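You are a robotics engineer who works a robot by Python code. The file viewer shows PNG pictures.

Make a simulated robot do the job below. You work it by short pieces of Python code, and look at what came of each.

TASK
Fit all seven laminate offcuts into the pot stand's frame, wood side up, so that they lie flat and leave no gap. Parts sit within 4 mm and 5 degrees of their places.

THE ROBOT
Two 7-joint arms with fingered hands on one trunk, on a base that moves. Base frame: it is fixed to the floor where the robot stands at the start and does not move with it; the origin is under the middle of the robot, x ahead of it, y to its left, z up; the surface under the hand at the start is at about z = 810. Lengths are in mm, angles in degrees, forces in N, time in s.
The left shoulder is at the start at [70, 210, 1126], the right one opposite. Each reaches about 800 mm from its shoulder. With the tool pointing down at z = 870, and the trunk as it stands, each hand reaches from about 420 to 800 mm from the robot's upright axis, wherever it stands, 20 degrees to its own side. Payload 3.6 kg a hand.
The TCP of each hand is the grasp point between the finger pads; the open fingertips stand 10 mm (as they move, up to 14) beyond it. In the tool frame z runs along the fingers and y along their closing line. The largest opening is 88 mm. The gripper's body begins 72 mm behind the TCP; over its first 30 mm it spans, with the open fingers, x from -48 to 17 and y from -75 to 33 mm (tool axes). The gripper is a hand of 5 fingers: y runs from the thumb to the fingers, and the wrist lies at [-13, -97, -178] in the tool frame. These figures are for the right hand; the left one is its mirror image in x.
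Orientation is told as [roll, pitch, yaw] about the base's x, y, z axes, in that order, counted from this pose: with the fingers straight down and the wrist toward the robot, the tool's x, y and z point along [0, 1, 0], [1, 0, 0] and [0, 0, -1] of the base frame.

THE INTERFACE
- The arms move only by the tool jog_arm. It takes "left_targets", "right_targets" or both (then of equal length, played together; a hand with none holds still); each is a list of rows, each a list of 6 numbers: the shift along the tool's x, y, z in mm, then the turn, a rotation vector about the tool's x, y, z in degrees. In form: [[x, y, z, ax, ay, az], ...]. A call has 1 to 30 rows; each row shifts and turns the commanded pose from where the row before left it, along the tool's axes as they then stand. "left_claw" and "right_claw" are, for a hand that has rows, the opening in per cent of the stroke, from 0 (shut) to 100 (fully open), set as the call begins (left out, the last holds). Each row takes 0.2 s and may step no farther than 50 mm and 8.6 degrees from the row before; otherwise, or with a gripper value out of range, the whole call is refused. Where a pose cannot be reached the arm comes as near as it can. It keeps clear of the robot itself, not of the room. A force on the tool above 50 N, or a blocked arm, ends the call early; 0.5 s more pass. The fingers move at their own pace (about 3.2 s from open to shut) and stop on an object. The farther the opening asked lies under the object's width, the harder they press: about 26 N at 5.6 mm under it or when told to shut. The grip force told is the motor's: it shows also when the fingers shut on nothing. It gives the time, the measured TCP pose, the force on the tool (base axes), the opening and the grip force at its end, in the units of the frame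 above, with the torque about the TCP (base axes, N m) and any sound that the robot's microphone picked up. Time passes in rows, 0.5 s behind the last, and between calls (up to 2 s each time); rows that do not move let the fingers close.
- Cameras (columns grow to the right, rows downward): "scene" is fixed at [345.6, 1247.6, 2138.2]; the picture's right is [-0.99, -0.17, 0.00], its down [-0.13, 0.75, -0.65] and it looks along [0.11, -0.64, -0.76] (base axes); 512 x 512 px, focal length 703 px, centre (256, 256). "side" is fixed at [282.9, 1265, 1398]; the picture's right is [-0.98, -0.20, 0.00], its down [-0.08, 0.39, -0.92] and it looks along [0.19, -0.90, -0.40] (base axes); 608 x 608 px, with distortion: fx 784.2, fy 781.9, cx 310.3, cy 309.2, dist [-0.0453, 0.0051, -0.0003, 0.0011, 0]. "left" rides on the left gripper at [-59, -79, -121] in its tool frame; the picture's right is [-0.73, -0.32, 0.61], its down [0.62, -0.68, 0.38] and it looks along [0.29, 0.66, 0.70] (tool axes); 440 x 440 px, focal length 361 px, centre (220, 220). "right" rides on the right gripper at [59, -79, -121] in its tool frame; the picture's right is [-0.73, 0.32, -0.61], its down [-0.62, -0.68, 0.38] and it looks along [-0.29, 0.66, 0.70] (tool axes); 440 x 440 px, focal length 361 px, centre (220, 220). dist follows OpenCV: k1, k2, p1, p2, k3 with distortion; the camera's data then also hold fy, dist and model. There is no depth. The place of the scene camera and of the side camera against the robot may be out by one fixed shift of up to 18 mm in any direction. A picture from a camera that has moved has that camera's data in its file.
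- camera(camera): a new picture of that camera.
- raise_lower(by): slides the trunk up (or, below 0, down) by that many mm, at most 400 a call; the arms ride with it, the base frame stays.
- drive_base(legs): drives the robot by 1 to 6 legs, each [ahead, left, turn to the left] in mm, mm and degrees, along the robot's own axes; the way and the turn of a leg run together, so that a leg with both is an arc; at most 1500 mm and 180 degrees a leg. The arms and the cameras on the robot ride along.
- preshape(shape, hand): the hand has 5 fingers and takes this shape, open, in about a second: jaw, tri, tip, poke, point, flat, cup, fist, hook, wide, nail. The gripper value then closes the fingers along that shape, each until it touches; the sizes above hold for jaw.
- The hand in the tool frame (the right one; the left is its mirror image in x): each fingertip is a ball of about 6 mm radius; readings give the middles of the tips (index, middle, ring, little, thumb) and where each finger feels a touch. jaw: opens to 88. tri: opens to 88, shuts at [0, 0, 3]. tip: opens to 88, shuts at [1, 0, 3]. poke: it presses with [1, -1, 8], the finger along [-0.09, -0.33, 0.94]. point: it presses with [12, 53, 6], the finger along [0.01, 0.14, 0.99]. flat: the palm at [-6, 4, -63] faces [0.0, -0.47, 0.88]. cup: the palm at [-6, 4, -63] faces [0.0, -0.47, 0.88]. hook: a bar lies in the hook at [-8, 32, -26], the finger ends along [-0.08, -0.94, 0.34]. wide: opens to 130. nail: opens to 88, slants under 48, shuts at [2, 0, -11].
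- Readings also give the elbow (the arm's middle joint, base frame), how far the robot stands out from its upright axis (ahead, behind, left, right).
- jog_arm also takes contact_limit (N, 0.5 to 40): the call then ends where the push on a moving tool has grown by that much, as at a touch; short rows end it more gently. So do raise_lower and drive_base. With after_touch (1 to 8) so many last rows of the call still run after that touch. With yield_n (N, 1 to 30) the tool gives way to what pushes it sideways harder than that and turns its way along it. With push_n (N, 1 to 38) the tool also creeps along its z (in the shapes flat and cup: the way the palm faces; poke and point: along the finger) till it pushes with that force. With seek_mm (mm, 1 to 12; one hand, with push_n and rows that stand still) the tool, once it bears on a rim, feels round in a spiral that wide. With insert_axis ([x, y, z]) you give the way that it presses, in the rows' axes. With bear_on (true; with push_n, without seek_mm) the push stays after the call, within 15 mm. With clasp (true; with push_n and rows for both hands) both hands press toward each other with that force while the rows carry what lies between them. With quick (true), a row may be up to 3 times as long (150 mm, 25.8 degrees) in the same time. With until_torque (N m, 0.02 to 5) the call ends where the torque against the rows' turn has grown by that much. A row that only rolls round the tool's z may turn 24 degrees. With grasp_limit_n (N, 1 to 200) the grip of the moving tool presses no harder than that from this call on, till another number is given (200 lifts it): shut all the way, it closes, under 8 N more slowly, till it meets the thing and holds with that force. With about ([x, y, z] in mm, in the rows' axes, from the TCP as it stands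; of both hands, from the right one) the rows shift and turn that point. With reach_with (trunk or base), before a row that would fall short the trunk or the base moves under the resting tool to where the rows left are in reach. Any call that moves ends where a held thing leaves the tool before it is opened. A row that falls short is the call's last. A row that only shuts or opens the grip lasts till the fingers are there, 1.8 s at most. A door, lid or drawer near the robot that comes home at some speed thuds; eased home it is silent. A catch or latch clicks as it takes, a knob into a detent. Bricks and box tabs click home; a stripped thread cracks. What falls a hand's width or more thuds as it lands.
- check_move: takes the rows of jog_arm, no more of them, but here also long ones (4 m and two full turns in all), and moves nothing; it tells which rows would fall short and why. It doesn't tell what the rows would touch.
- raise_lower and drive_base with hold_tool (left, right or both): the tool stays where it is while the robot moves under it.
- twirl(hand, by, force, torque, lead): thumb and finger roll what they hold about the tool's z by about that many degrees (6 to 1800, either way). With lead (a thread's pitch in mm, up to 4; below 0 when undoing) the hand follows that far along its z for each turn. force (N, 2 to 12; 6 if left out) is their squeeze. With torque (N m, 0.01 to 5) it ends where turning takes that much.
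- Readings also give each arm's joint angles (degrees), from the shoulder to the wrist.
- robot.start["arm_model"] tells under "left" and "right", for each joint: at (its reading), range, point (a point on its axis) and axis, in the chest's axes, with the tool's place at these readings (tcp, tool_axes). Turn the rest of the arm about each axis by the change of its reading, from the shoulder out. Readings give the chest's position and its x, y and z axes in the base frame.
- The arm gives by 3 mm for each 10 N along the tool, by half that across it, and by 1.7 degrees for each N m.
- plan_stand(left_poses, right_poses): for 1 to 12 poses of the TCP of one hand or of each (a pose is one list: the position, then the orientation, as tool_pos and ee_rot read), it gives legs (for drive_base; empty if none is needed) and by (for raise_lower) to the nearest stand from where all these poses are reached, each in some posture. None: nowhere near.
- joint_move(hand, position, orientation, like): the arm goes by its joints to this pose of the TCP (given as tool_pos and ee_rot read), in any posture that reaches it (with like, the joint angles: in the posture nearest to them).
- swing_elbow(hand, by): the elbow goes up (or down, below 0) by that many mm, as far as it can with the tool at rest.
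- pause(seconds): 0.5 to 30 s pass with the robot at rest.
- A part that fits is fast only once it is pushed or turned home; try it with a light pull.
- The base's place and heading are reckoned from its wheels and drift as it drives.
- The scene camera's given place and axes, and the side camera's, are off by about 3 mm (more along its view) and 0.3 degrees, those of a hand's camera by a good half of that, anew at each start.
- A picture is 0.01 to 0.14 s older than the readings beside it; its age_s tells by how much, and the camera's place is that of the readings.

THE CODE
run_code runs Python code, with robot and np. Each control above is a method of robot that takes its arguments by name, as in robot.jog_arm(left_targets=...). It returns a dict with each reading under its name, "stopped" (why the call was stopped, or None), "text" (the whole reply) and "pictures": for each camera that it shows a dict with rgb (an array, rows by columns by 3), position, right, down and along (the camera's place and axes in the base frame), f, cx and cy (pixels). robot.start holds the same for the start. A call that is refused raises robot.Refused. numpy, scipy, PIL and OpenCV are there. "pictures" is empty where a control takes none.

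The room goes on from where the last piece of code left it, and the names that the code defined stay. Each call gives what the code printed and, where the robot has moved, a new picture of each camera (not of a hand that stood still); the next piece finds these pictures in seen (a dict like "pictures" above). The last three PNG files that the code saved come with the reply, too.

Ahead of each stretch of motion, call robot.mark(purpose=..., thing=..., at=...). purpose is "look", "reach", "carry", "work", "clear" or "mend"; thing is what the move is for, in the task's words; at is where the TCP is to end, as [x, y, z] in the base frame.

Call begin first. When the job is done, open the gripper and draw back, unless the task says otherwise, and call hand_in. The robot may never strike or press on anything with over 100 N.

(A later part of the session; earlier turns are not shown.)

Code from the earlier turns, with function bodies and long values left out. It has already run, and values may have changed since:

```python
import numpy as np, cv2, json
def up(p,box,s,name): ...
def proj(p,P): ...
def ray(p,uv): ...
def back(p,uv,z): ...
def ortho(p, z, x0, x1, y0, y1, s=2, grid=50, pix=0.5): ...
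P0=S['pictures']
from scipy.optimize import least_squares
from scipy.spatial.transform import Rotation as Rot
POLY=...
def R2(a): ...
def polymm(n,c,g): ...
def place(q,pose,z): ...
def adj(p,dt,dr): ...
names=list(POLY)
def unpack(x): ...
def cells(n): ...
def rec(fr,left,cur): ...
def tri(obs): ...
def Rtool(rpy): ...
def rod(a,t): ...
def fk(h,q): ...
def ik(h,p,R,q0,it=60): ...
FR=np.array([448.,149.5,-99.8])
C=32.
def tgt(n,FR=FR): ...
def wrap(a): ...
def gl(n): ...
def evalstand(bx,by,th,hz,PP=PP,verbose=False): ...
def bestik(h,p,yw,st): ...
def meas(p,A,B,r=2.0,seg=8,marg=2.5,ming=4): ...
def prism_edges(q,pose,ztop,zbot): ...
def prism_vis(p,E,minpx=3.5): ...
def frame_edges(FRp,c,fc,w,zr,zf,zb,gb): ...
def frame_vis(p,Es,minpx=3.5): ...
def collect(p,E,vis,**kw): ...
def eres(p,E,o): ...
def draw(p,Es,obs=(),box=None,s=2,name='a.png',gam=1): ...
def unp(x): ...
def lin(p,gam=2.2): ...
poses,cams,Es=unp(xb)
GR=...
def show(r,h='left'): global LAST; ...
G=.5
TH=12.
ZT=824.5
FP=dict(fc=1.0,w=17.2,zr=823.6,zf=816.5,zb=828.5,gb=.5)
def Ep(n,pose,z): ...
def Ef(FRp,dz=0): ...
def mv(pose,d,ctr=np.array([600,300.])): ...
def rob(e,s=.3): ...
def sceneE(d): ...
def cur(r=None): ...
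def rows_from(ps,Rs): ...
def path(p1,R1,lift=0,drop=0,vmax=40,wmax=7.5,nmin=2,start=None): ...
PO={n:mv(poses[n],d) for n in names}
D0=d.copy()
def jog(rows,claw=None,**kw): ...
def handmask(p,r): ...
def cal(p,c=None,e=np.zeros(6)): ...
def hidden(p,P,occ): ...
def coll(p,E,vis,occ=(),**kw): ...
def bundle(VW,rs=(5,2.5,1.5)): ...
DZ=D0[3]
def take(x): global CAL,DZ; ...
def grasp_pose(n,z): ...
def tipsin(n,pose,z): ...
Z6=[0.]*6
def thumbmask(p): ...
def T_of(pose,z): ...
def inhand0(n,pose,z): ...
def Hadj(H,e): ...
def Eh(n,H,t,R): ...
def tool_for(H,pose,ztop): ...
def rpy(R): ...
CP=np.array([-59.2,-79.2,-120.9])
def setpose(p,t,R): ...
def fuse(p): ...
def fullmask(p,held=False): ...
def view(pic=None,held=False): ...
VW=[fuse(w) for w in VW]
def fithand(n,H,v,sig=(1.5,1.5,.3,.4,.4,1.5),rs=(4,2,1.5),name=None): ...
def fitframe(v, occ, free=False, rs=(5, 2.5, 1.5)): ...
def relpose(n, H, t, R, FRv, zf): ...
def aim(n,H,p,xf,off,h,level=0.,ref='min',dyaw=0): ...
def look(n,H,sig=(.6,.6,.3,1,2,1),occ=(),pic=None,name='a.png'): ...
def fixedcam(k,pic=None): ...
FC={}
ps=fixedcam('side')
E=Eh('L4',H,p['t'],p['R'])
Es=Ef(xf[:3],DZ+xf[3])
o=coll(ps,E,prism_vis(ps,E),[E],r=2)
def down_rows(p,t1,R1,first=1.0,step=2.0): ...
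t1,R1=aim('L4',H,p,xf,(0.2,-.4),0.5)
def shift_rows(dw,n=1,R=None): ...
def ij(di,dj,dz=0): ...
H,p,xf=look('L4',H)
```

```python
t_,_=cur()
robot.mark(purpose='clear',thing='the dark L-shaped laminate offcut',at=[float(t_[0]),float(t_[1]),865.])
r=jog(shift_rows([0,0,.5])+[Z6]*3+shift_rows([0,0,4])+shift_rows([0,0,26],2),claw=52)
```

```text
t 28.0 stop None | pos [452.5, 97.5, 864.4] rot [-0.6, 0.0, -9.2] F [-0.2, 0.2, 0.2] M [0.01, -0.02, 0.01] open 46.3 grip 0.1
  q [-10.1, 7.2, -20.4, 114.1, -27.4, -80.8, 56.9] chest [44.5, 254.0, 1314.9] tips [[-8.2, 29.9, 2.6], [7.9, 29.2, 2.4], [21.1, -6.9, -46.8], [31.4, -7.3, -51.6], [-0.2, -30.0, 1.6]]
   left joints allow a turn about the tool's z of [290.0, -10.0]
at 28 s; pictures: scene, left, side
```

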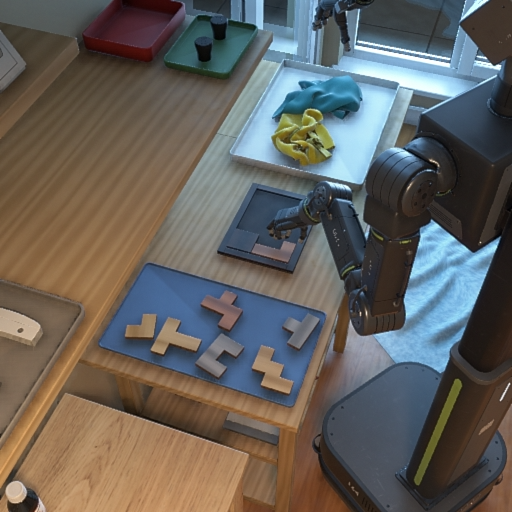

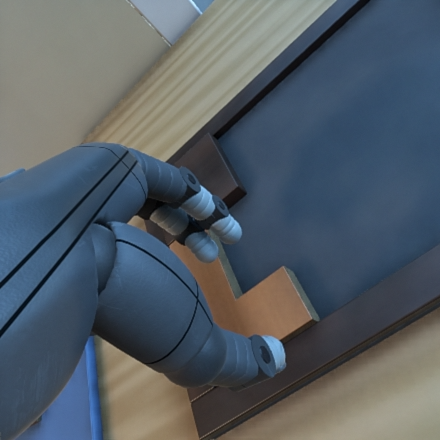

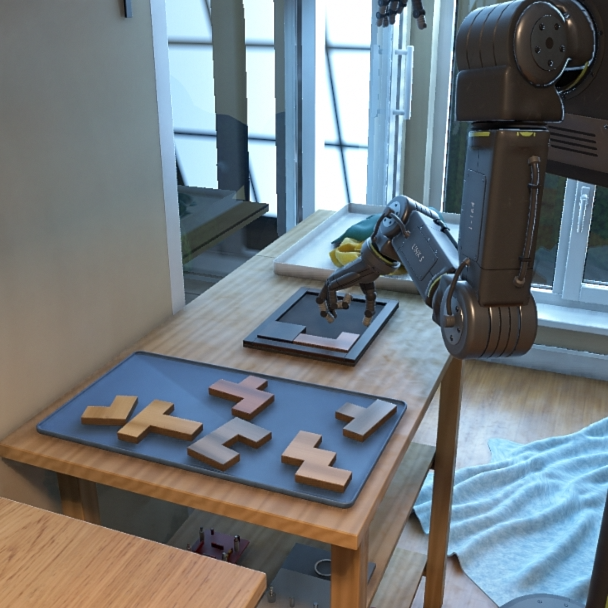

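```python
OFF={}
def placed_pose(n,FRv,o):
    T=tgt(n,FRv); c=place(polymm(n,C,G),T,0)[:,:2].mean(0)
    return np.r_[R2(o[2])@(T[:2]-c)+c+R2(FRv[2])@np.asarray(o[:2]),T[2]+o[2]]
def Epl(n,xf,o=None):
    o=OFF[n] if o is None else o
    E=Ep(n,placed_pose(n,xf[:3],o),FP['zb']+DZ+xf[3])
    if len(o)>3:
        c=E[:,0].mean(0); E=E.copy(); E[...,2]+=o[3]+((E[...,:2]-c[:2])@R2(xf[2]))@np.radians(o[4:6])
    return E
def rimocc(xf):
    fc,w=FP['fc'],FP['w']; o=fc+w; z=FP['zr']+DZ+xf[3]
    rs=[(-o,-o,7*C+o,-fc),(-o,5*C+fc,7*C+o,5*C+o),(-o,-o,-fc,5*C+o),(7*C+fc,-o,7*C+o,5*C+o)]
    return [prism_edges(np.array([(a,b),(c,b),(c,d),(a,d)]),xf[:3],z,z-7) for a,b,c,d in rs]
def fitplaced(n,p,xf,occ=(),full=False,rs=(5,2.5,1.5)):
    o0=np.r_[OFF[n],0,0,0]; o=o0.copy(); sg=np.array([2,2,1.5]+([2,2,2] if full else [1e-3]*3))
    others=[Epl(m,xf) for m in OFF if m!=n]+list(occ)+rimocc(xf)+[Ef(xf[:3],DZ+xf[3])[2]]
    for r_ in rs:
        E=Epl(n,xf,o); ob=coll(p,E,prism_vis(p,E),[E]+others,r=r_,seg=8,ming=.8)
        if ob is None: print(n,'not seen'); return o0[:3],None
        sol=least_squares(lambda o:np.r_[rob(eres(p,Epl(n,xf,o),ob),max(.35,r_/5)),(o-o0)/sg],o); o=sol.x
    sd=np.sqrt(np.diag(np.linalg.inv(sol.jac.T@sol.jac)))
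    k=6 if full else 3
    print(n,'placed',o[:k],'sd',sd[:k],'n',len(ob[0]),'med',np.median(abs(eres(p,Epl(n,xf,o),ob))).round(2))
    return o[:3],ob
OFF['L4']=np.array([-.5,-1,0.])
def survey(new,pic=None):
    v=view(pic); xf0=np.r_[FR,-.7]
    xf,p,Es,OB=fitframe(v,[Epl(n,xf0) for n in OFF])
    fitplaced(new,p,xf,full=True); OFF[new],ob=fitplaced(new,p,xf)
    for n in OFF:
        if n!=new: fitplaced(n,p,xf,rs=(2.5,1.5))
    draw(p,[Epl(n,xf)[:len(POLY[n])] for n in OFF],[o for i,o in OB]+[ob],None,2.5,'a.png',.55)
    draw(fixedcam('side'),[],[],(235,280,405,375),6.5,'b.png',.7)
    return p,xf
p,xf=survey('L4',seen['left'])
```

```text
frame [446.46 149.98 -99.98  -0.16  -0.16  -0.08   1.15  17.05 823.55 816.6  828.45   0.55] sd [0.12 0.21 0.06 0.22 0.07 0.07 0.   0.   0.   0.   0.   0.  ]
   0 {0: (18, -0.01), 2: (16, 0.0), 3: (4, -0.08)}
   1 {2: (13, -0.12), 4: (12, 0.31), 7: (14, 0.13)}
   2 {0: (1, -0.06), 1: (3, -0.25), 4: (1, 0.61), 5: (3, 0.07)}
L4 placed [ 0.01  0.01  0.15 -0.81 -0.4   1.19] sd [0.3  0.57 0.21 0.74 0.68 0.79] n 33 med 0.17
L4 placed [ 0.32 -0.79  0.38] sd [0.08 0.09 0.17] n 33 med 0.26
at 28 s; pictures: a.png, b.png
```

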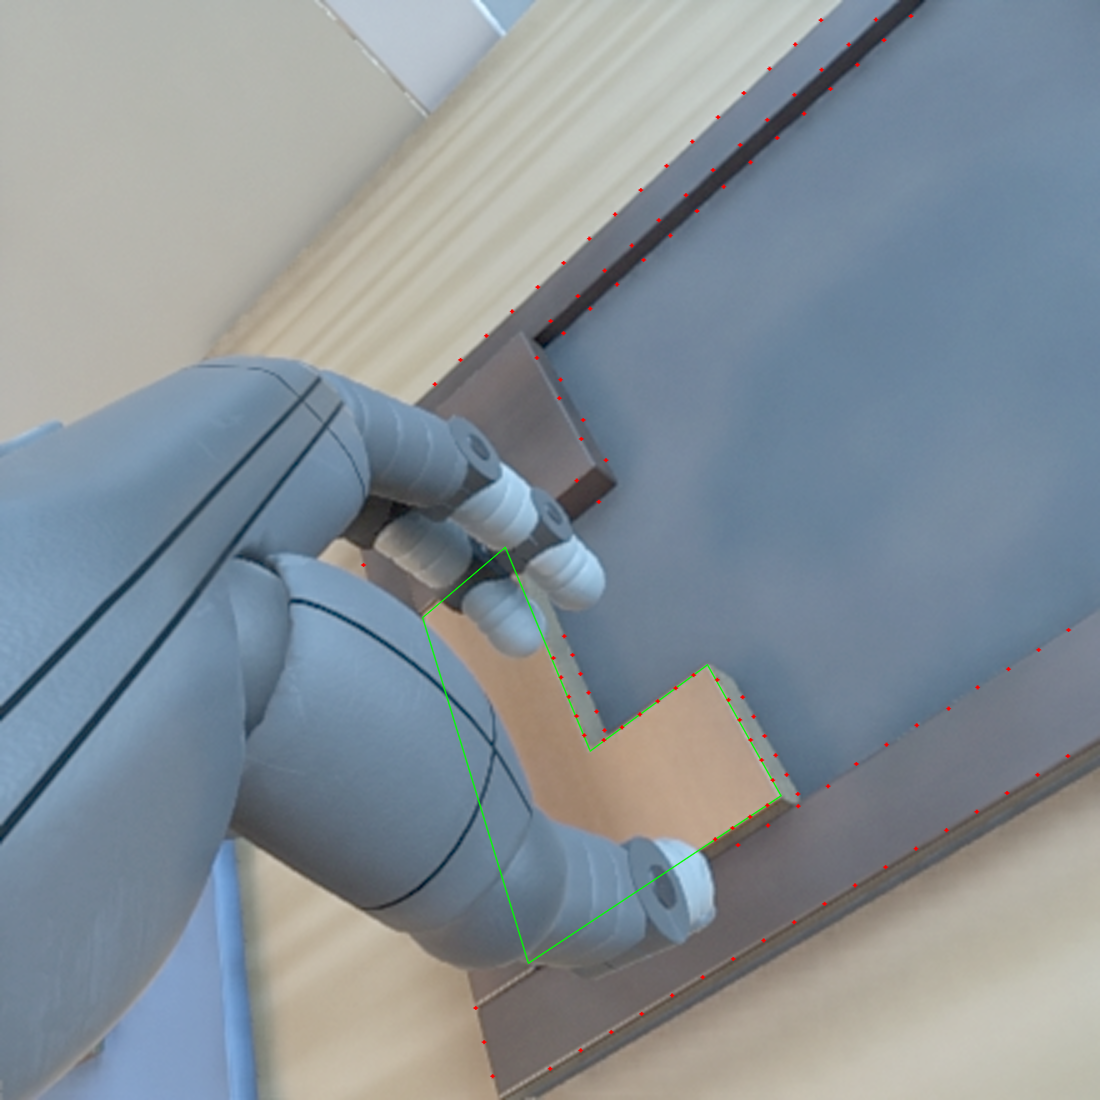

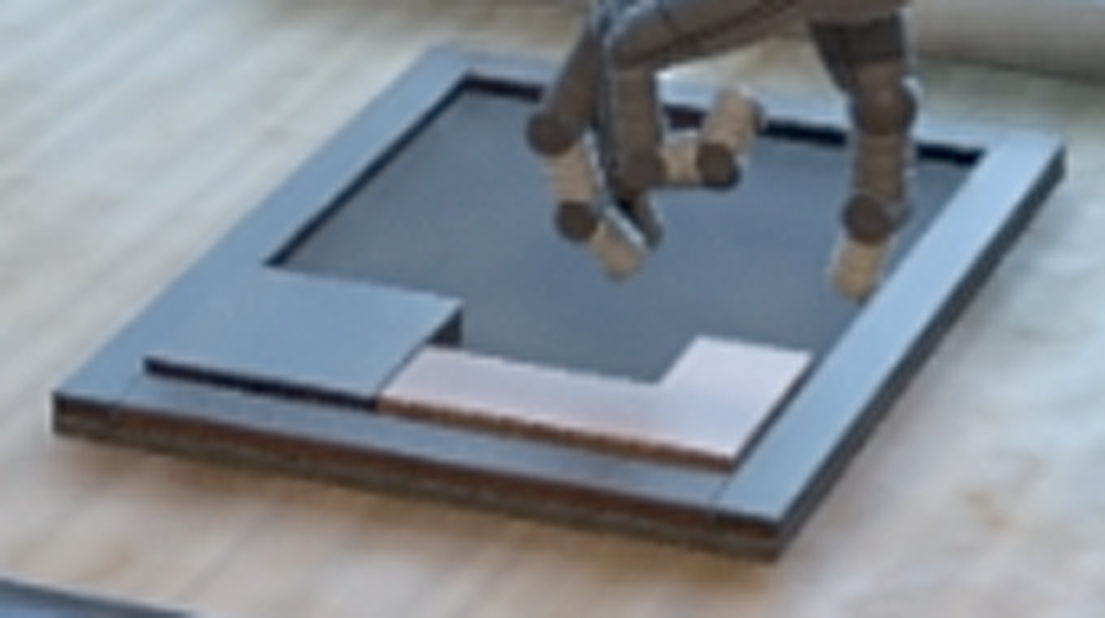

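```python
FR[:]=[447.4,149.45,-100.1]
ps=fixedcam('side')
draw(ps,[],[],(310,380,420,470),9,'a.png',.8)
q=dict(FC['side']); q['rgb']=P0['side']['rgb']
draw(q,[],[],(340,270,480,350),8,'b.png',.6)
draw(P0['left'],[],[],(240,200,440,440),4.5,'c.png',.8)
for z_ in (812,815,818):
    print(z_,back(FC['side'],[(403,410),(380,455),(355,500)],z_)[:,:2].tolist())
print(place(polymm('T4',C,G),PO['T4'],0))
```

```text
812 [[344.08246849681035, 292.28288916866995], [362.93018798139474, 412.559737341718], [380.8631546772046, 512.9535706279117]]
815 [[343.75955085550606, 297.3923038508934], [362.5089230562504, 417.0415481731761], [380.3483156426211, 516.9115270574582]]
818 [[343.43663321420183, 302.5017185331168], [362.08765813110597, 421.52335900463424], [379.8334766080376, 520.8694834870048]]
[[388.97 388.59   0.  ]
 [352.32 300.95   0.  ]
 [380.92 288.99   0.  ]
 [393.27 318.51   0.  ]
 [422.79 306.16   0.  ]
 [434.75 334.76   0.  ]
 [405.23 347.11   0.  ]
 [417.57 376.63   0.  ]]
at 28 s; pictures: a.png, b.png, c.png
```

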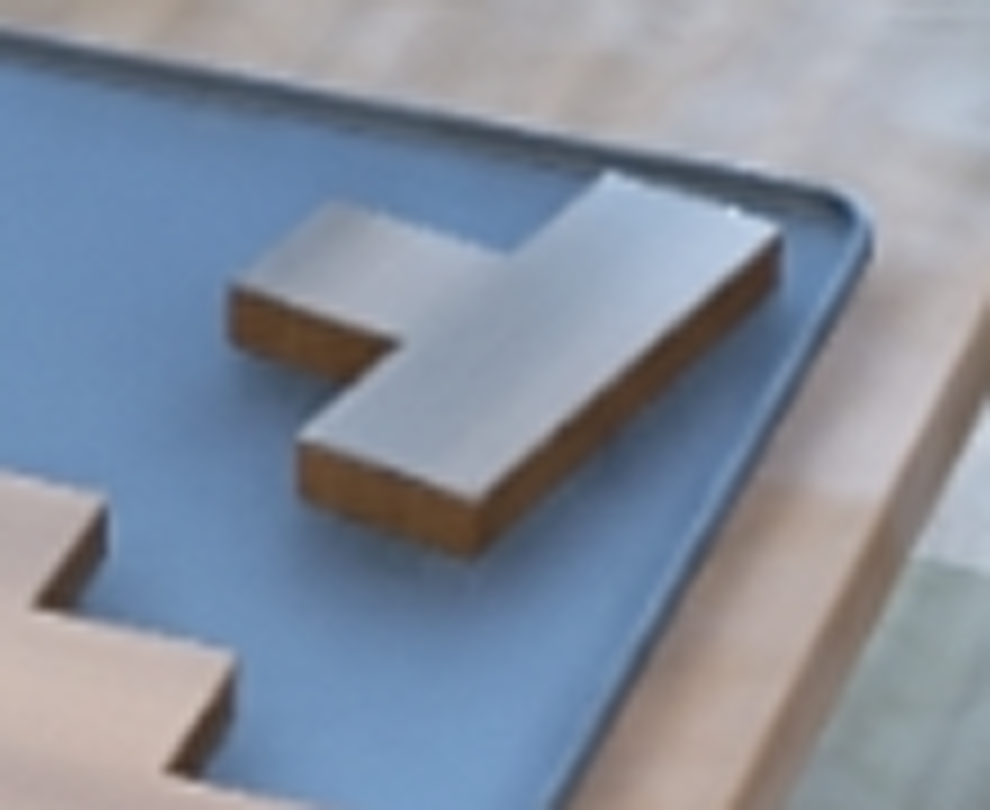

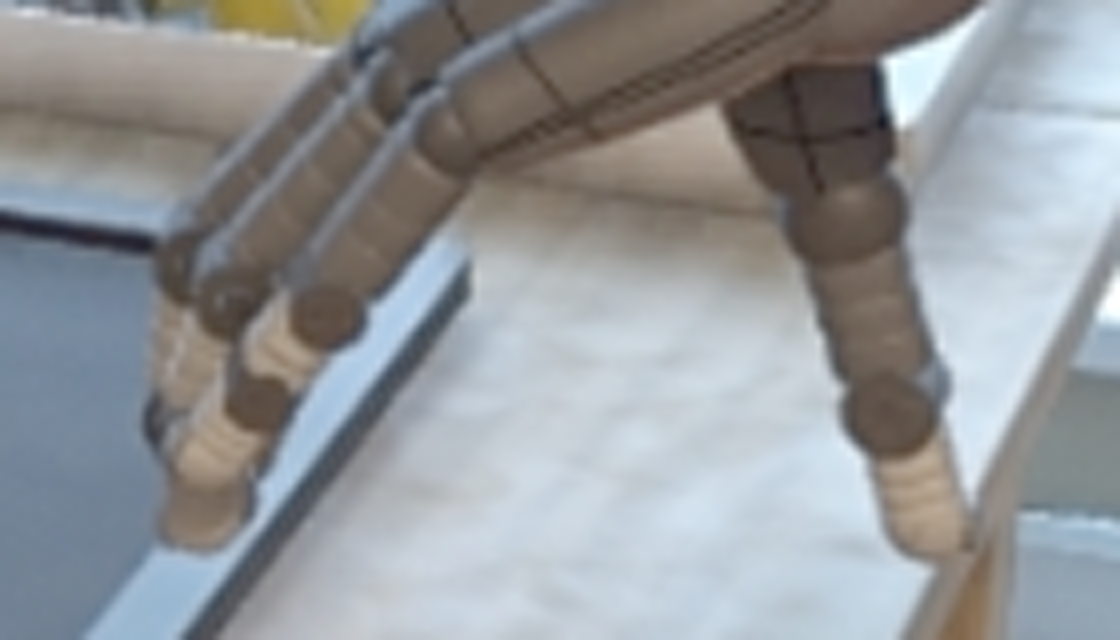

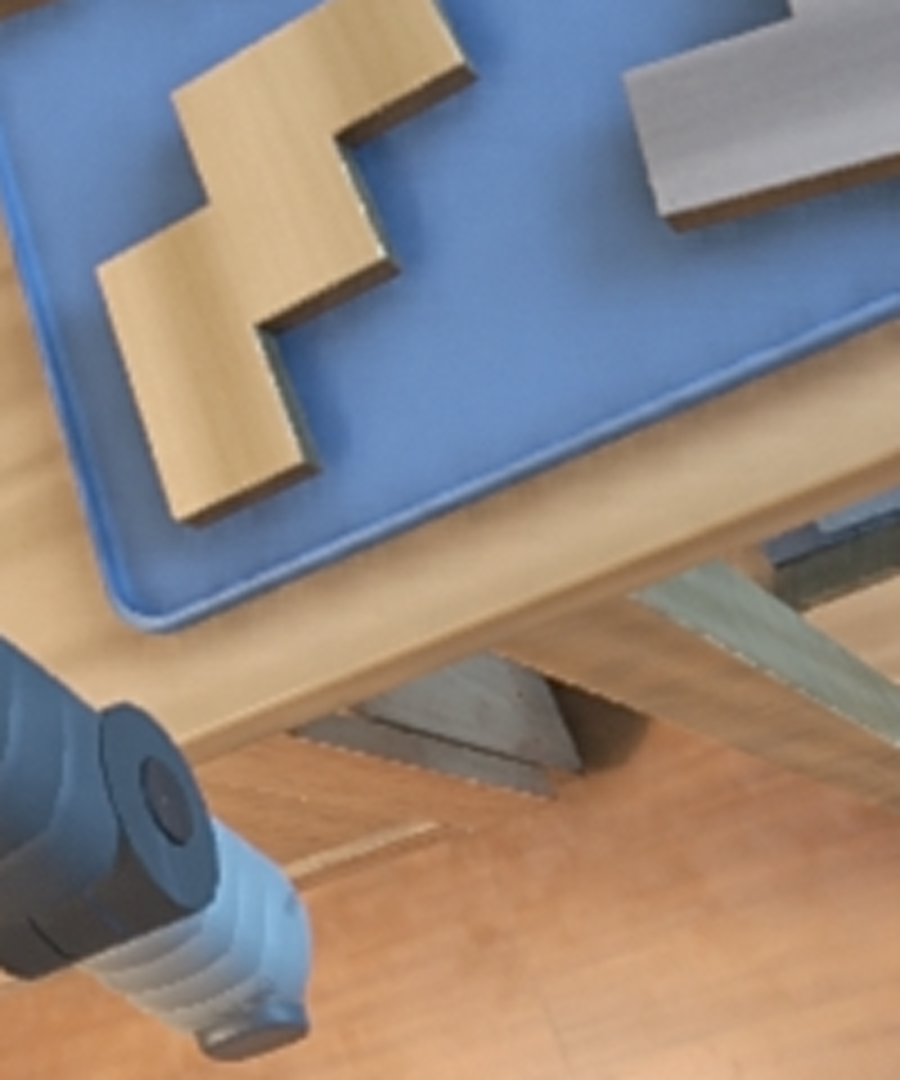

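```python
GR.update(F5=((3.5,3-14.5/32),-90),W5=((2.56,1),0),T4=((3,3.5),-90))
NAME=dict(F5='the F-shaped laminate offcut',W5='the stair-shaped laminate offcut',T4='the small grey T-shaped laminate offcut',V3='the small corner-shaped laminate offcut',U5='the grey U-shaped laminate offcut',T5='the large T-shaped laminate offcut')
def fl(v): return [round(float(a),1) for a in v]
def checked(rows):
    t=robot.check_move(left_targets=rows)['text']; ok=t.startswith('every row')
    if not ok: print(t)
    return ok
pg,yw=grasp_pose('F5',850); print(pg,yw)
rows=path(pg,yw,lift=5,drop=25)
if checked(rows):
    robot.mark(purpose='reach',thing=NAME['F5'],at=fl([pg[0],pg[1],824.5]))
    r=jog(rows)
ON=[n for n in names if n!='L4']
def traylook(n):
    v=view(); v['on']=list(ON); VW.append(v)
    x,Es,cm,OB=bundle(VW); take(x); print(n,PO[n],'tips',tipsin(n,PO[n],ZT+DZ).round(1).tolist())
    draw(cm[-1],[Es[m] for m in ON],[o for i,m,o in OB if i==len(VW)-1],None,2.2,'a.png',.6)
    e=x[-6:]; Rr=Rot.from_rotvec(np.radians(e[3:])).as_matrix()
    return v['position']+e[:3]-Rr@v['R']@CP,Rr@v['R']
FRK=FR.copy()
st=traylook('F5'); FR[:]=FRK; print(st[0],rpy(st[1]))
```

```text
[560.02 347.06 850.  ] -18.356224234780797
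t 30.4 stop None | pos [561.5, 346.4, 849.3] rot [-0.1, 0.0, -18.5] F [-0.3, 0.4, -0.3] M [0.01, 0.01, -0.02] open 46.3 grip 0.1
  q [-40.8, 35.7, 14.6, 114.7, 13.4, -46.8, 41.2] chest [46.6, 254.7, 1314.6] tips [[-8.2, 29.9, 2.6], [7.9, 29.2, 2.4], [21.1, -6.9, -46.8], [31.4, -7.3, -51.6], [-0.2, -30.0, 1.6]]
   left joints allow a turn about the tool's z of [50.0, -70.0]
dz -0.25601293946885545 cal [ 0.8  -0.17  0.22  0.03 -0.06 -0.  ] sd [1.26 0.47 0.31 1.25 0.06 0.06 0.13] med 0.12792717083738572
view err [[ 0.15 -0.21 -0.18  0.06  0.   -0.03]
 [-0.13  0.22  0.13  0.    0.01  0.01]
 [ 0.01  0.02 -0.28 -0.01  0.09 -0.06]]
F5 [ 549.36  365.56 -108.2 ] tips [[22.8, 47.4, 22.5], [6.7, 46.8, 22.6], [14.5, -12.5, 23.5]]
[561.45 346.75 848.48] [ -0.12   0.09 -18.56]
at 30 s; pictures: scene, left, side, a.png
```

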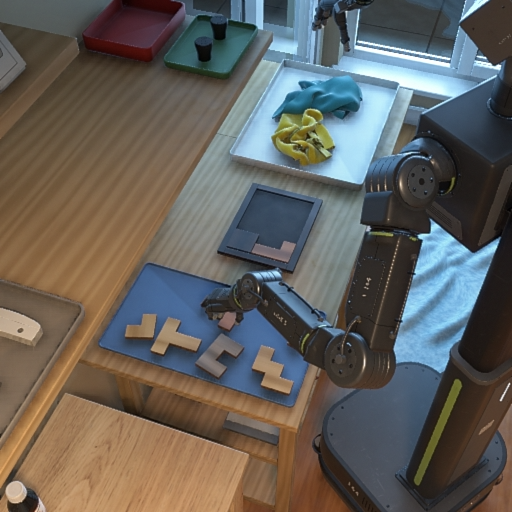

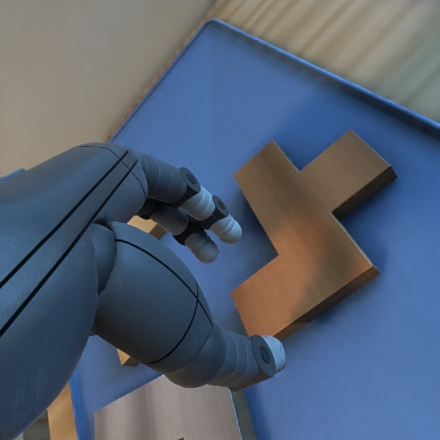

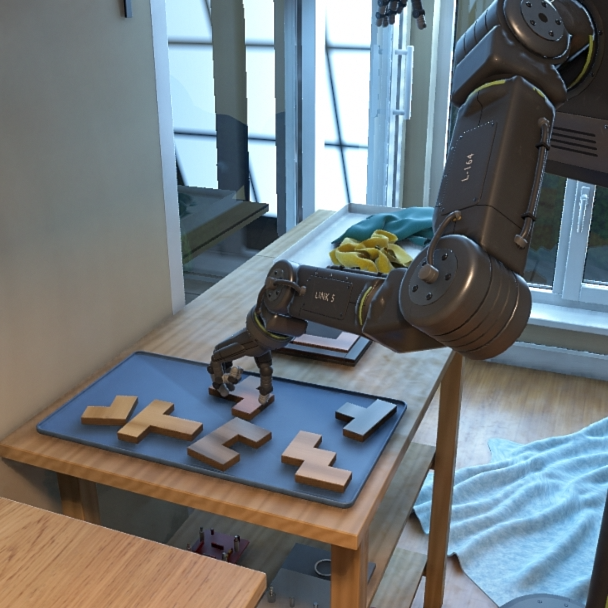

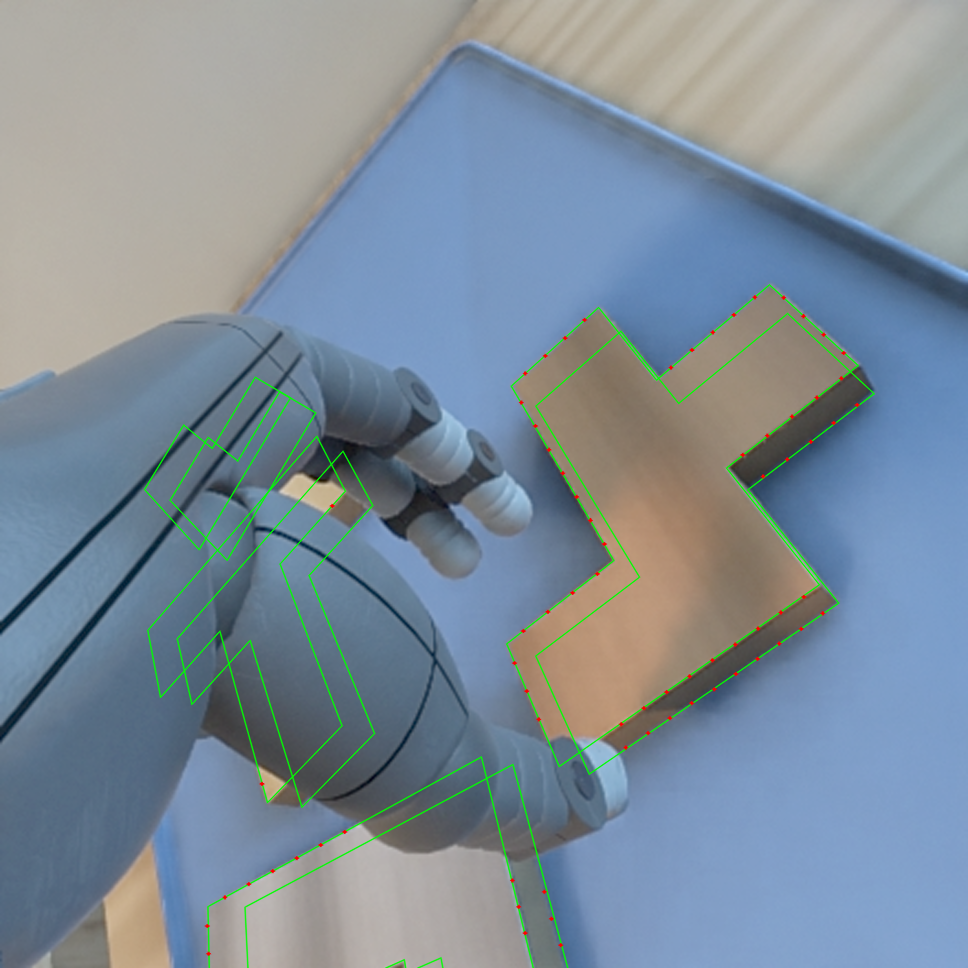

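```python
def pick(n,st,dz=.5,force=20):
    pg,yw=grasp_pose(n,ZT+DZ+dz); Rg=Rtool([0,0,yw]); pg=pg+.8*Rg[:,1]
    r=jog(path(pg,Rg,vmax=8,start=st)+[Z6],contact_limit=4)
    print('tips',tipsin(n,PO[n],ZT+DZ).round(1).tolist())
    if r['stopped']: return None
    r=jog([Z6]*2,claw=0,grasp_limit_n=force)
    vg=view(held=True); o_,Q_=T_of(PO[n],ZT+DZ)
    H=fithand(n,(vg['R'].T@(o_-vg['t']),vg['R'].T@Q_),vg,sig=(1.5,1.5,.6,.5,.5,1.5),name='a.png'); top_at_tcp(H)
    return H
def top_at_tcp(H):
    nz=H[1][:,2]; z=(nz@H[0])/nz[2]; print('top face at tool z',round(z,2),'tilt',np.degrees(nz[:2])); return z
H=pick('F5',st)
```

```text
t 32.6 stop None | pos [561.1, 345.9, 824.1] rot [0.1, 0.0, -18.1] F [-0.3, 0.2, -0.2] M [0.0, 0.0, 0.02] open 46.3 grip 0.0
  q [-38.5, 33.4, 12.3, 110.4, 10.8, -44.0, 40.9] chest [46.8, 254.8, 1314.6] tips [[-8.2, 29.9, 2.6], [7.9, 29.2, 2.4], [21.1, -6.9, -46.8], [31.4, -7.3, -51.6], [-0.2, -30.0, 1.6]]
   left joints allow a turn about the tool's z of [40.0, -70.0]
tips [[23.2, 47.2, -2.8], [7.1, 46.5, -2.5], [15.3, -12.7, -1.7]]
t 34.6 stop None | pos [561.1, 345.8, 824.2] rot [0.0, -0.1, -18.1] F [0.4, 0.3, 0.1] M [-0.01, -0.04, 0.04] open 22.5 grip 20.4
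  q [-38.5, 33.4, 12.4, 110.4, 10.8, -43.9, 40.9] chest [46.7, 254.7, 1314.6] tips [[-7.5, 17.8, 3.3], [8.4, 18.1, 2.8], [21.0, -6.2, -51.5], [30.6, -7.4, -57.2], [0.1, -19.8, 1.6]]
   left_mean force [0.0, -0.09, -0.07]
   left_touch [[-6.2, 14.1, 3.3], [8.2, 14.0, 3.0], None, None, [-0.3, -17.0, 1.3]]
   right_mean force [0.01, 0.0, 0.04]
   left joints allow a turn about the tool's z of [40.0, -70.0]
inhand d [ 0.32  0.16  0.88  0.03  0.23 -1.22] sd [0.12 0.13 0.22 0.1  0.21 0.15] n 110 med 0.16
top face at tool z 0.86 tilt [-0.26  0.17]
at 35 s; pictures: scene, left, side, a.png
```

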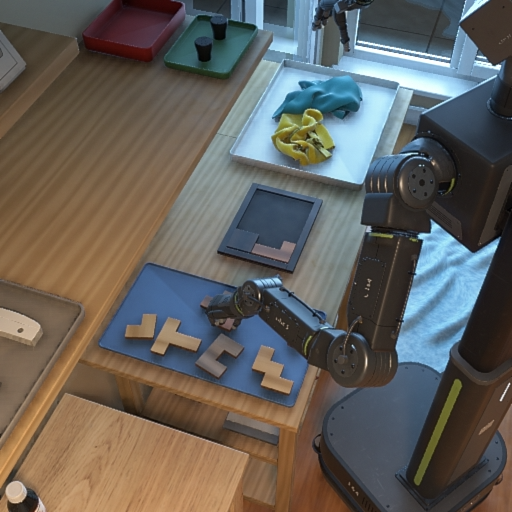

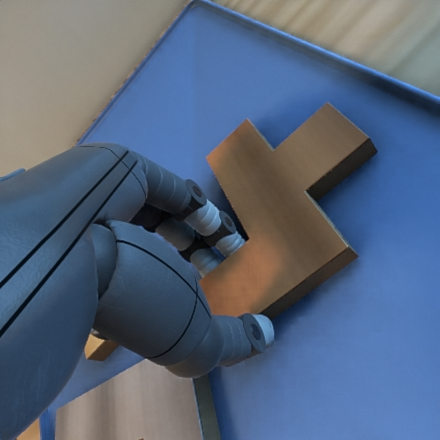

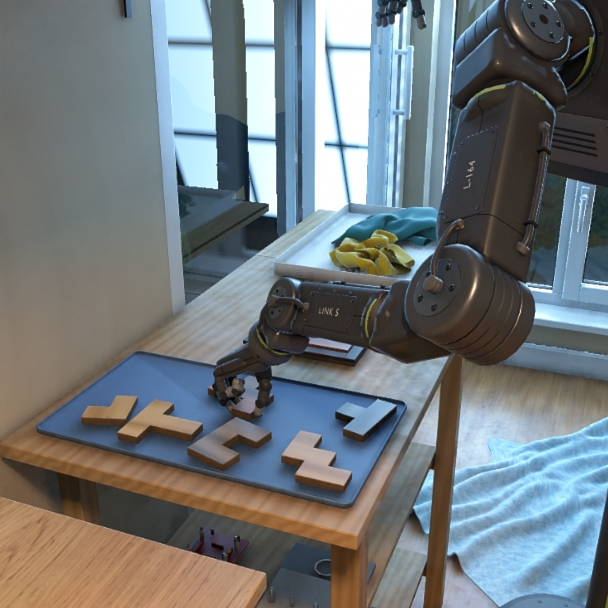

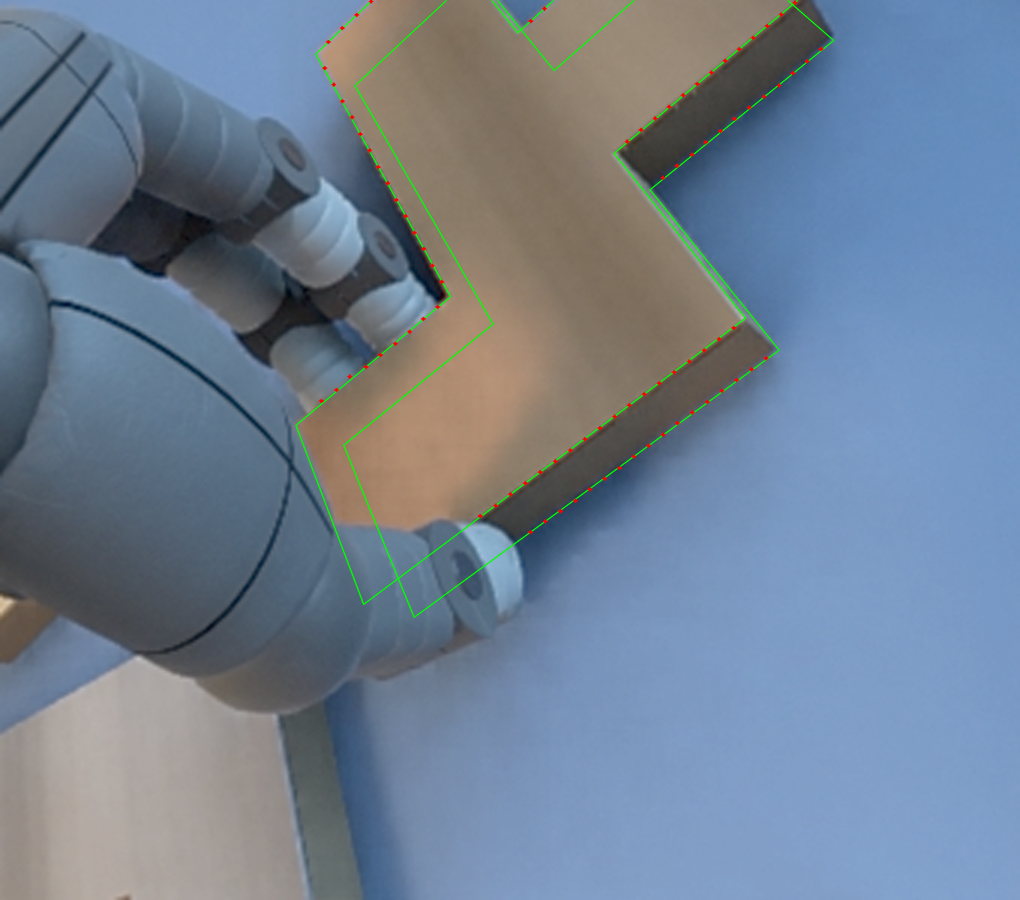

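```python
ON.remove('F5')
t1,R1=tool_for(H,tgt('F5'),828); print(t1,rpy(R1))
robot.mark(purpose='carry',thing=NAME['F5'],at=fl(t1))
r=jog(shift_rows([0,0,4])+shift_rows([0,0,16],2))
v=view(held=True); H=fithand('F5',H,v,sig=(.6,.6,.6,2,5,1.5),rs=(14,9,5,3,1.5),name='a.png'); top_at_tcp(H)
```

```text
[507.11  24.02 828.86] [  -0.26   -0.17 -101.2 ]
t 35.7 stop None | pos [560.6, 346.5, 845.9] rot [0.1, 0.0, -18.1] F [-0.1, 0.5, -0.3] M [0.02, -0.01, 0.0] open 22.4 grip 19.7
  q [-40.4, 34.7, 14.5, 114.5, 12.6, -46.9, 41.1] chest [46.8, 254.8, 1314.6] tips [[-7.3, 16.7, 3.7], [8.4, 18.1, 2.8], [21.0, -5.2, -52.6], [30.1, -5.9, -57.8], [0.1, -19.8, 1.6]]
   left_touch [[-7.3, 14.0, 2.3], [8.6, 14.2, 3.6], None, None, [0.2, -17.2, 1.4]]
   left joints allow a turn about the tool's z of [50.0, -70.0]
inhand d [-0.    0.46  0.95 -0.16  2.52  1.01] sd [0.16 0.17 0.29 0.14 0.24 0.16] n 93 med 0.25
top face at tool z 1.81 tilt [-2.78 -0.01]
at 36 s; pictures: scene, left, side, a.png
```

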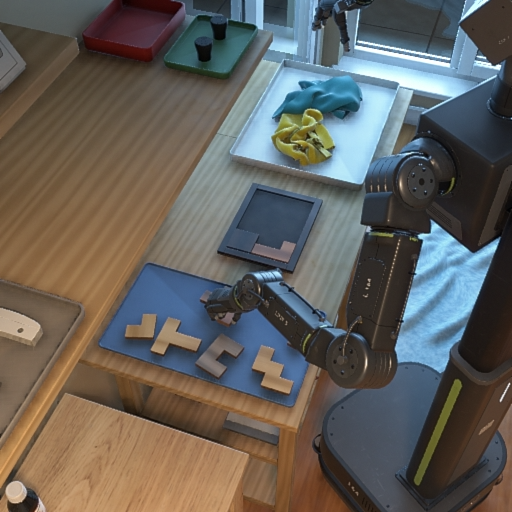

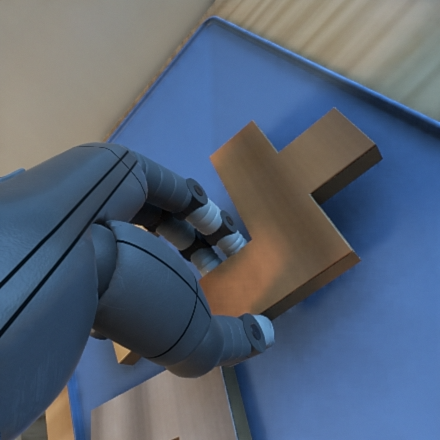

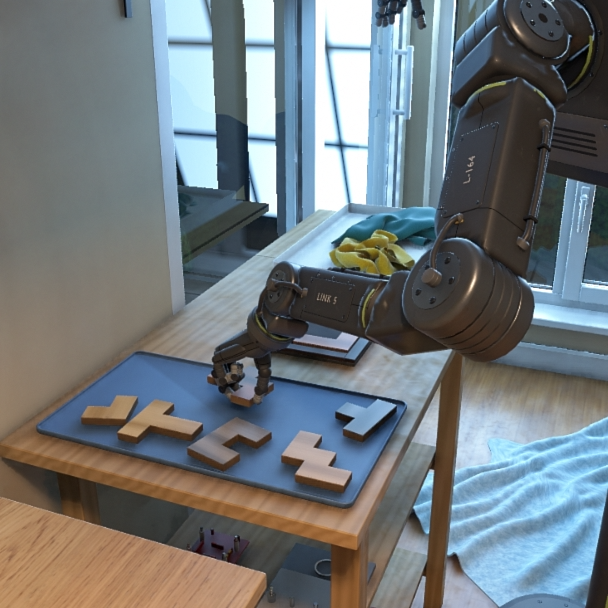

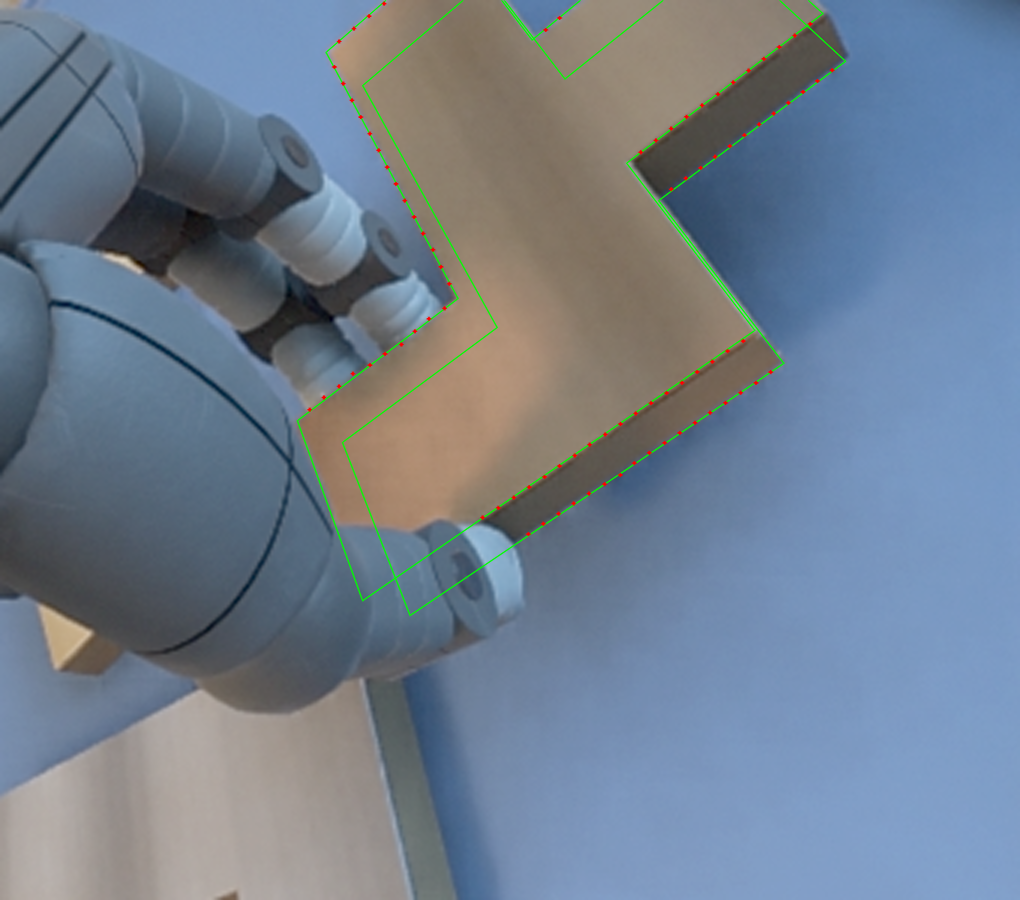

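```python
def fitshape(n,H,v):
    p=cal(v); x=np.r_[np.zeros(6),G,TH]
    Ef_=lambda x:(prism_edges(polymm(n,C,x[6]),np.zeros(3),0,-x[7])@Hadj(H,x[:6])[1].T+Hadj(H,x[:6])[0])@v['R'].T+v['t']
    for r_ in (2.5,1.5):
        E=Ef_(x); o=coll(p,E,prism_vis(p,E),[E],r=r_,seg=6,ming=.8)
        sol=least_squares(lambda x:np.r_[rob(eres(p,Ef_(x),o),.35),x[:6]/3],x); x=sol.x
    e=eres(p,Ef_(x),o); print(x,np.sqrt(np.diag(np.linalg.inv(sol.jac.T@sol.jac))))
    for k in sorted(set(o[0])): print(k,e[o[0]==k].round(1))
fitshape('F5',H,v)
draw(v,[],[],(290,130,400,290),7,'a.png',.6)
```

```text
[-0.38 -1.18 -1.94  0.7   0.36 -0.03  0.57 11.21] [0.22 0.45 0.74 0.21 0.35 0.17 0.09 0.14]
0 [-0.1 -0.1 -0.2 -0.2 -0.2 -0.1 -0.   0.1 -0.1  0.   0.  -0.  -0.2 -0.2 -0.1 -0.1 -0.1 -0.3]
2 [ 0.1  0.2  0.3  0.3  0.2  0.1 -0.   0.1  0.1  0.2  0.2  0.1  0.1]
6 [-0.   0.2  0.2  0.2  0.1 -0.1 -0. ]
7 [-0.   0.  -0.  -0.1  0.   0.  -0.1 -0.1 -0.2  0.   0.1  0.5  0.2 -0. ]
8 [-0.1 -0.4  0.2  0.8  0.1  0.1 -1.  -0.4 -0.5]
10 [ 0.2  0.3  0.3  0.3  0.2 -0.  -0.7  0.1  0.2  0.2  0.1  0.1  0.1 -0.  -0.1 -0.2  0.1]
12 [-0.1 -0.  -0.2 -0.  -0.1 -0.1 -0.1 -0.1 -0.1 -0.1 -0.  -0.1]
at 36 s; pictures: a.png
```

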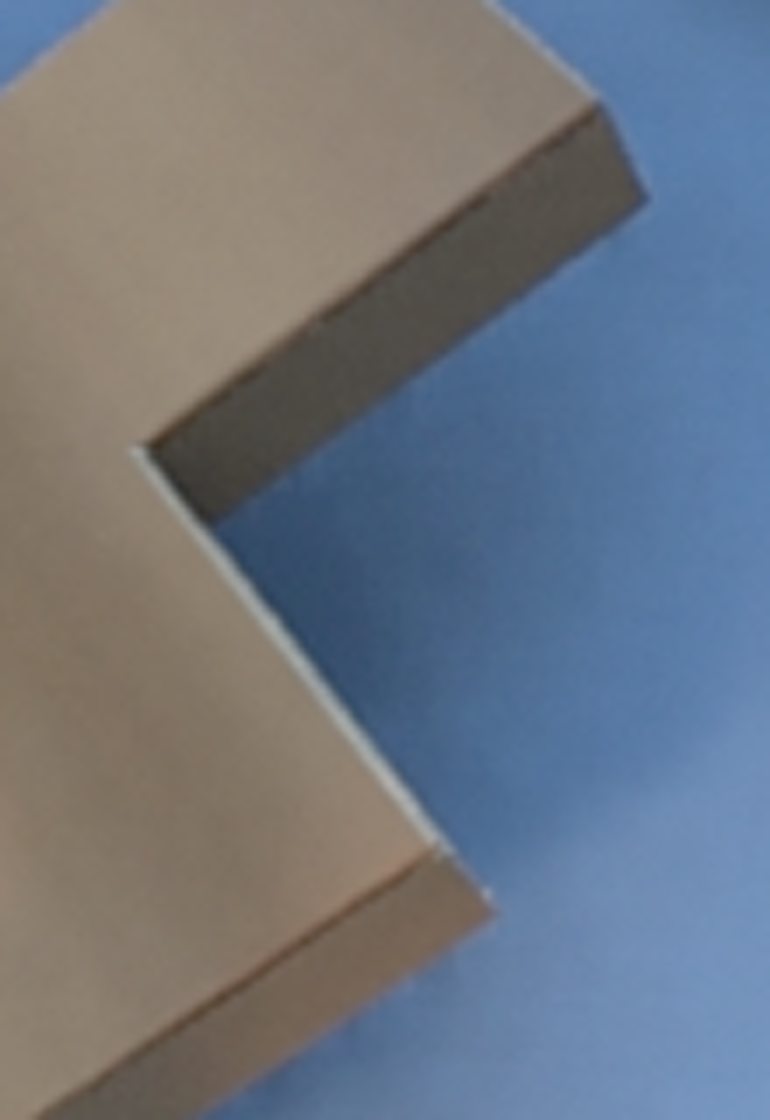

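```python
BV=dict(b=.6,k=1.0)
def bev(p,E):
    b=BV['b']; n=len(E)//2; e=E[:n,1]-E[:n,0]; upv=E[0,0]-E[n,0]; upv=upv/np.linalg.norm(upv)
    no=np.cross(e,upv); no/=np.linalg.norm(no,axis=1)[:,None]
    d=p['position']-E[:n,0]; a=(d*no).sum(1); h=d@upv
    top=np.where((a>0)[:,None],-b*(BV['k']*no+(1-BV['k'])*upv),np.where((-a>h)[:,None],-b*no,-b*upv))
    bot=np.where((a>h+12)[:,None],-b*no,b*upv)
    return E+np.concatenate([top,bot])[:,None,:]
def collect(p,E,vis,**kw):
    E=bev(p,E); o=[(i,)+m for i in vis for m in meas(p,E[i][0],E[i][1],**kw)]
    return [np.array(a) for a in zip(*o)] if o else None
def eres(p,E,o):
    E=bev(p,E); i,t,uv,nr,_=o; P=E[i,0]+t[:,None]*(E[i,1]-E[i,0]); return ((proj(p,P)-uv)*nr).sum(1)
for b_,k_ in ((.5,1),(.5,.5),(.7,1),(.7,.5)):
    BV.update(b=b_,k=k_); print(b_,k_); 
    import io,contextlib
    s_=io.StringIO()
    with contextlib.redirect_stdout(s_): fitshape('F5',H,v)
    print(s_.getvalue().split('\n')[0])
    w=VW[-1]; o_,Q_=T_of(PO['F5'],ZT+DZ); s_=io.StringIO()
    with contextlib.redirect_stdout(s_): fitshape('F5',(w['R'].T@(o_-w['t']),w['R'].T@Q_),w)
    print(s_.getvalue().split('\n')[0])
```

```text
0.5 1
[-0.37 -0.36 -0.56  0.26  0.07  0.1   0.03 11.07] [0.22 0.41 0.69 0.2  0.31 0.17 0.08 0.13]
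[ 0.81  0.41  1.46 -1.02 -0.76  0.31  0.2  11.54] [0.2  0.2  0.42 0.14 0.25 0.14 0.06 0.12]
0.5 0.5
[-0.42 -0.84 -1.62  0.56  0.24  0.02  0.29 11.61] [0.22 0.42 0.7  0.2  0.32 0.17 0.09 0.13]
[ 0.65  0.03 -0.24 -0.4  -0.51  0.28  0.4  11.99] [0.22 0.16 0.28 0.11 0.26 0.14 0.05 0.11]
0.7 1
[-0.31  0.09  0.2   0.04 -0.12  0.18 -0.21 11.02] [0.22 0.4  0.68 0.21 0.31 0.17 0.08 0.13]
[ 1.15  0.41  1.06 -0.78 -0.82  0.47 -0.03 11.18] [0.27 0.17 0.29 0.12 0.33 0.2  0.06 0.12]
0.7 0.5
[-0.42 -0.67 -1.43  0.49  0.18  0.04  0.18 11.78] [0.22 0.42 0.71 0.21 0.33 0.17 0.09 0.13]
[ 0.82  0.11 -0.1  -0.48 -0.67  0.38  0.32 12.12] [0.22 0.17 0.28 0.11 0.26 0.15 0.06 0.11]
at 36 s; pictures: none, as the robot has not moved
```

```python
BV.update(b=.5,k=.5); G=.4
H=(H[0]-[0,0,1.7],H[1])
H=fithand('F5',H,v,sig=(1,1,.25,1,2,1.5),rs=(5,3,1.5)); top_at_tcp(H)
xf0=np.r_[FR,-.7]
t1,R1=tool_for(H,placed_pose('F5',FR,(1.0,0.3,0)),827.5+22); print(t1,rpy(R1))
rows=path(t1,R1,lift=35,drop=45,vmax=32,wmax=6.5)
if checked(rows): r=jog(rows)
FV=[p]
def look(n,H,sig=(.5,.5,.15,.7,2,1),name='a.png',rs=(5,3,1.5),free=False,others=True):
    v=view(None,held=True); H1=fithand(n,H,v,sig=sig,rs=rs) if sig else H; E=Eh(n,H1,v['t'],v['R']); xf0=np.r_[FR,-.7]
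    xf,p,Es,OB=fitframe(v,[E]+[Epl(m,xf0) for m in OFF],free); v['occ']=[E]+[Epl(m,xf0) for m in OFF]; FV.append(v)
    obs=[o for i,o in OB]
    if others:
        for m in OFF:
            o,ob=fitplaced(m,p,xf,[E],rs=(3,1.5))
            if ob: obs.append(ob)
    draw(p,[Eh(n,H1,p['t'],p['R'])]+[Epl(m,xf)[:len(POLY[m])] for m in OFF],obs,None,2.3,name,.55)
    o,yaw,tilt,hs,_=relpose(n,H1,p['t'],p['R'],xf[:3],FP['zf']+DZ+xf[3]); print('NOW: off',o,'yaw',round(yaw,2),'dips toward',tilt,'h',hs)
    return H1,p,xf
H,p,xf=look('F5',H,free=True,rs=(8,5,3,1.5))
```

```text
inhand d [-0.36 -0.74  0.26  0.29  0.38 -0.05] sd [0.13 0.12 0.2  0.11 0.21 0.15] n 92 med 0.18
top face at tool z 0.35 tilt [-3.16  0.28]
[507.66  22.62 849.85] [  -3.17   -0.28 -100.23]
t 39.2 stop None | pos [508.1, 23.5, 848.7] rot [-2.9, -0.6, -100.0] F [-0.6, 0.6, -0.6] M [0.01, 0.02, 0.01] open 22.4 grip 20.1
  q [23.3, 35.7, -41.5, 84.5, 65.2, -51.2, -35.1] chest [48.0, 253.7, 1315.6] tips [[-7.3, 16.7, 3.7], [8.4, 18.1, 2.8], [21.0, -5.2, -52.6], [30.1, -5.9, -57.8], [0.1, -19.8, 1.6]]
   left_touch [[-7.0, 14.5, 3.1], [8.2, 13.9, 3.3], None, None, [0.2, -17.0, 1.1]]
   left joints allow a turn about the tool's z of [80.0, -100.0]
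inhand d [ 0.19  0.15  0.04 -0.06 -0.25  0.31] sd [0.11 0.08 0.13 0.09 0.18 0.12] n 110 med 0.11
frame [ 447.15  149.87 -100.14   -0.16   -0.04   -0.03    0.48   17.78  823.65  816.26  828.45    0.55] sd [0.26 0.7  0.06 0.72 0.13 0.09 0.4  0.12 0.25 0.28 0.5  0.5 ]
   0 {0: (11, -0.06), 1: (12, -0.0), 2: (6, 0.61)}
   1 {2: (6, 0.09), 3: (6, 0.06), 4: (8, -0.06), 7: (5, 0.06), 8: (7, -0.28), 9: (8, -0.02)}
L4 not seen
NOW: off [0.81 0.72] yaw -0.01 dips toward [-0.41 -0.03] h [19.85 19.82 20.05 20.03 20.25 20.27 20.5  20.51 20.06 20.08]
at 39 s; pictures: scene, left, side, a.png
```

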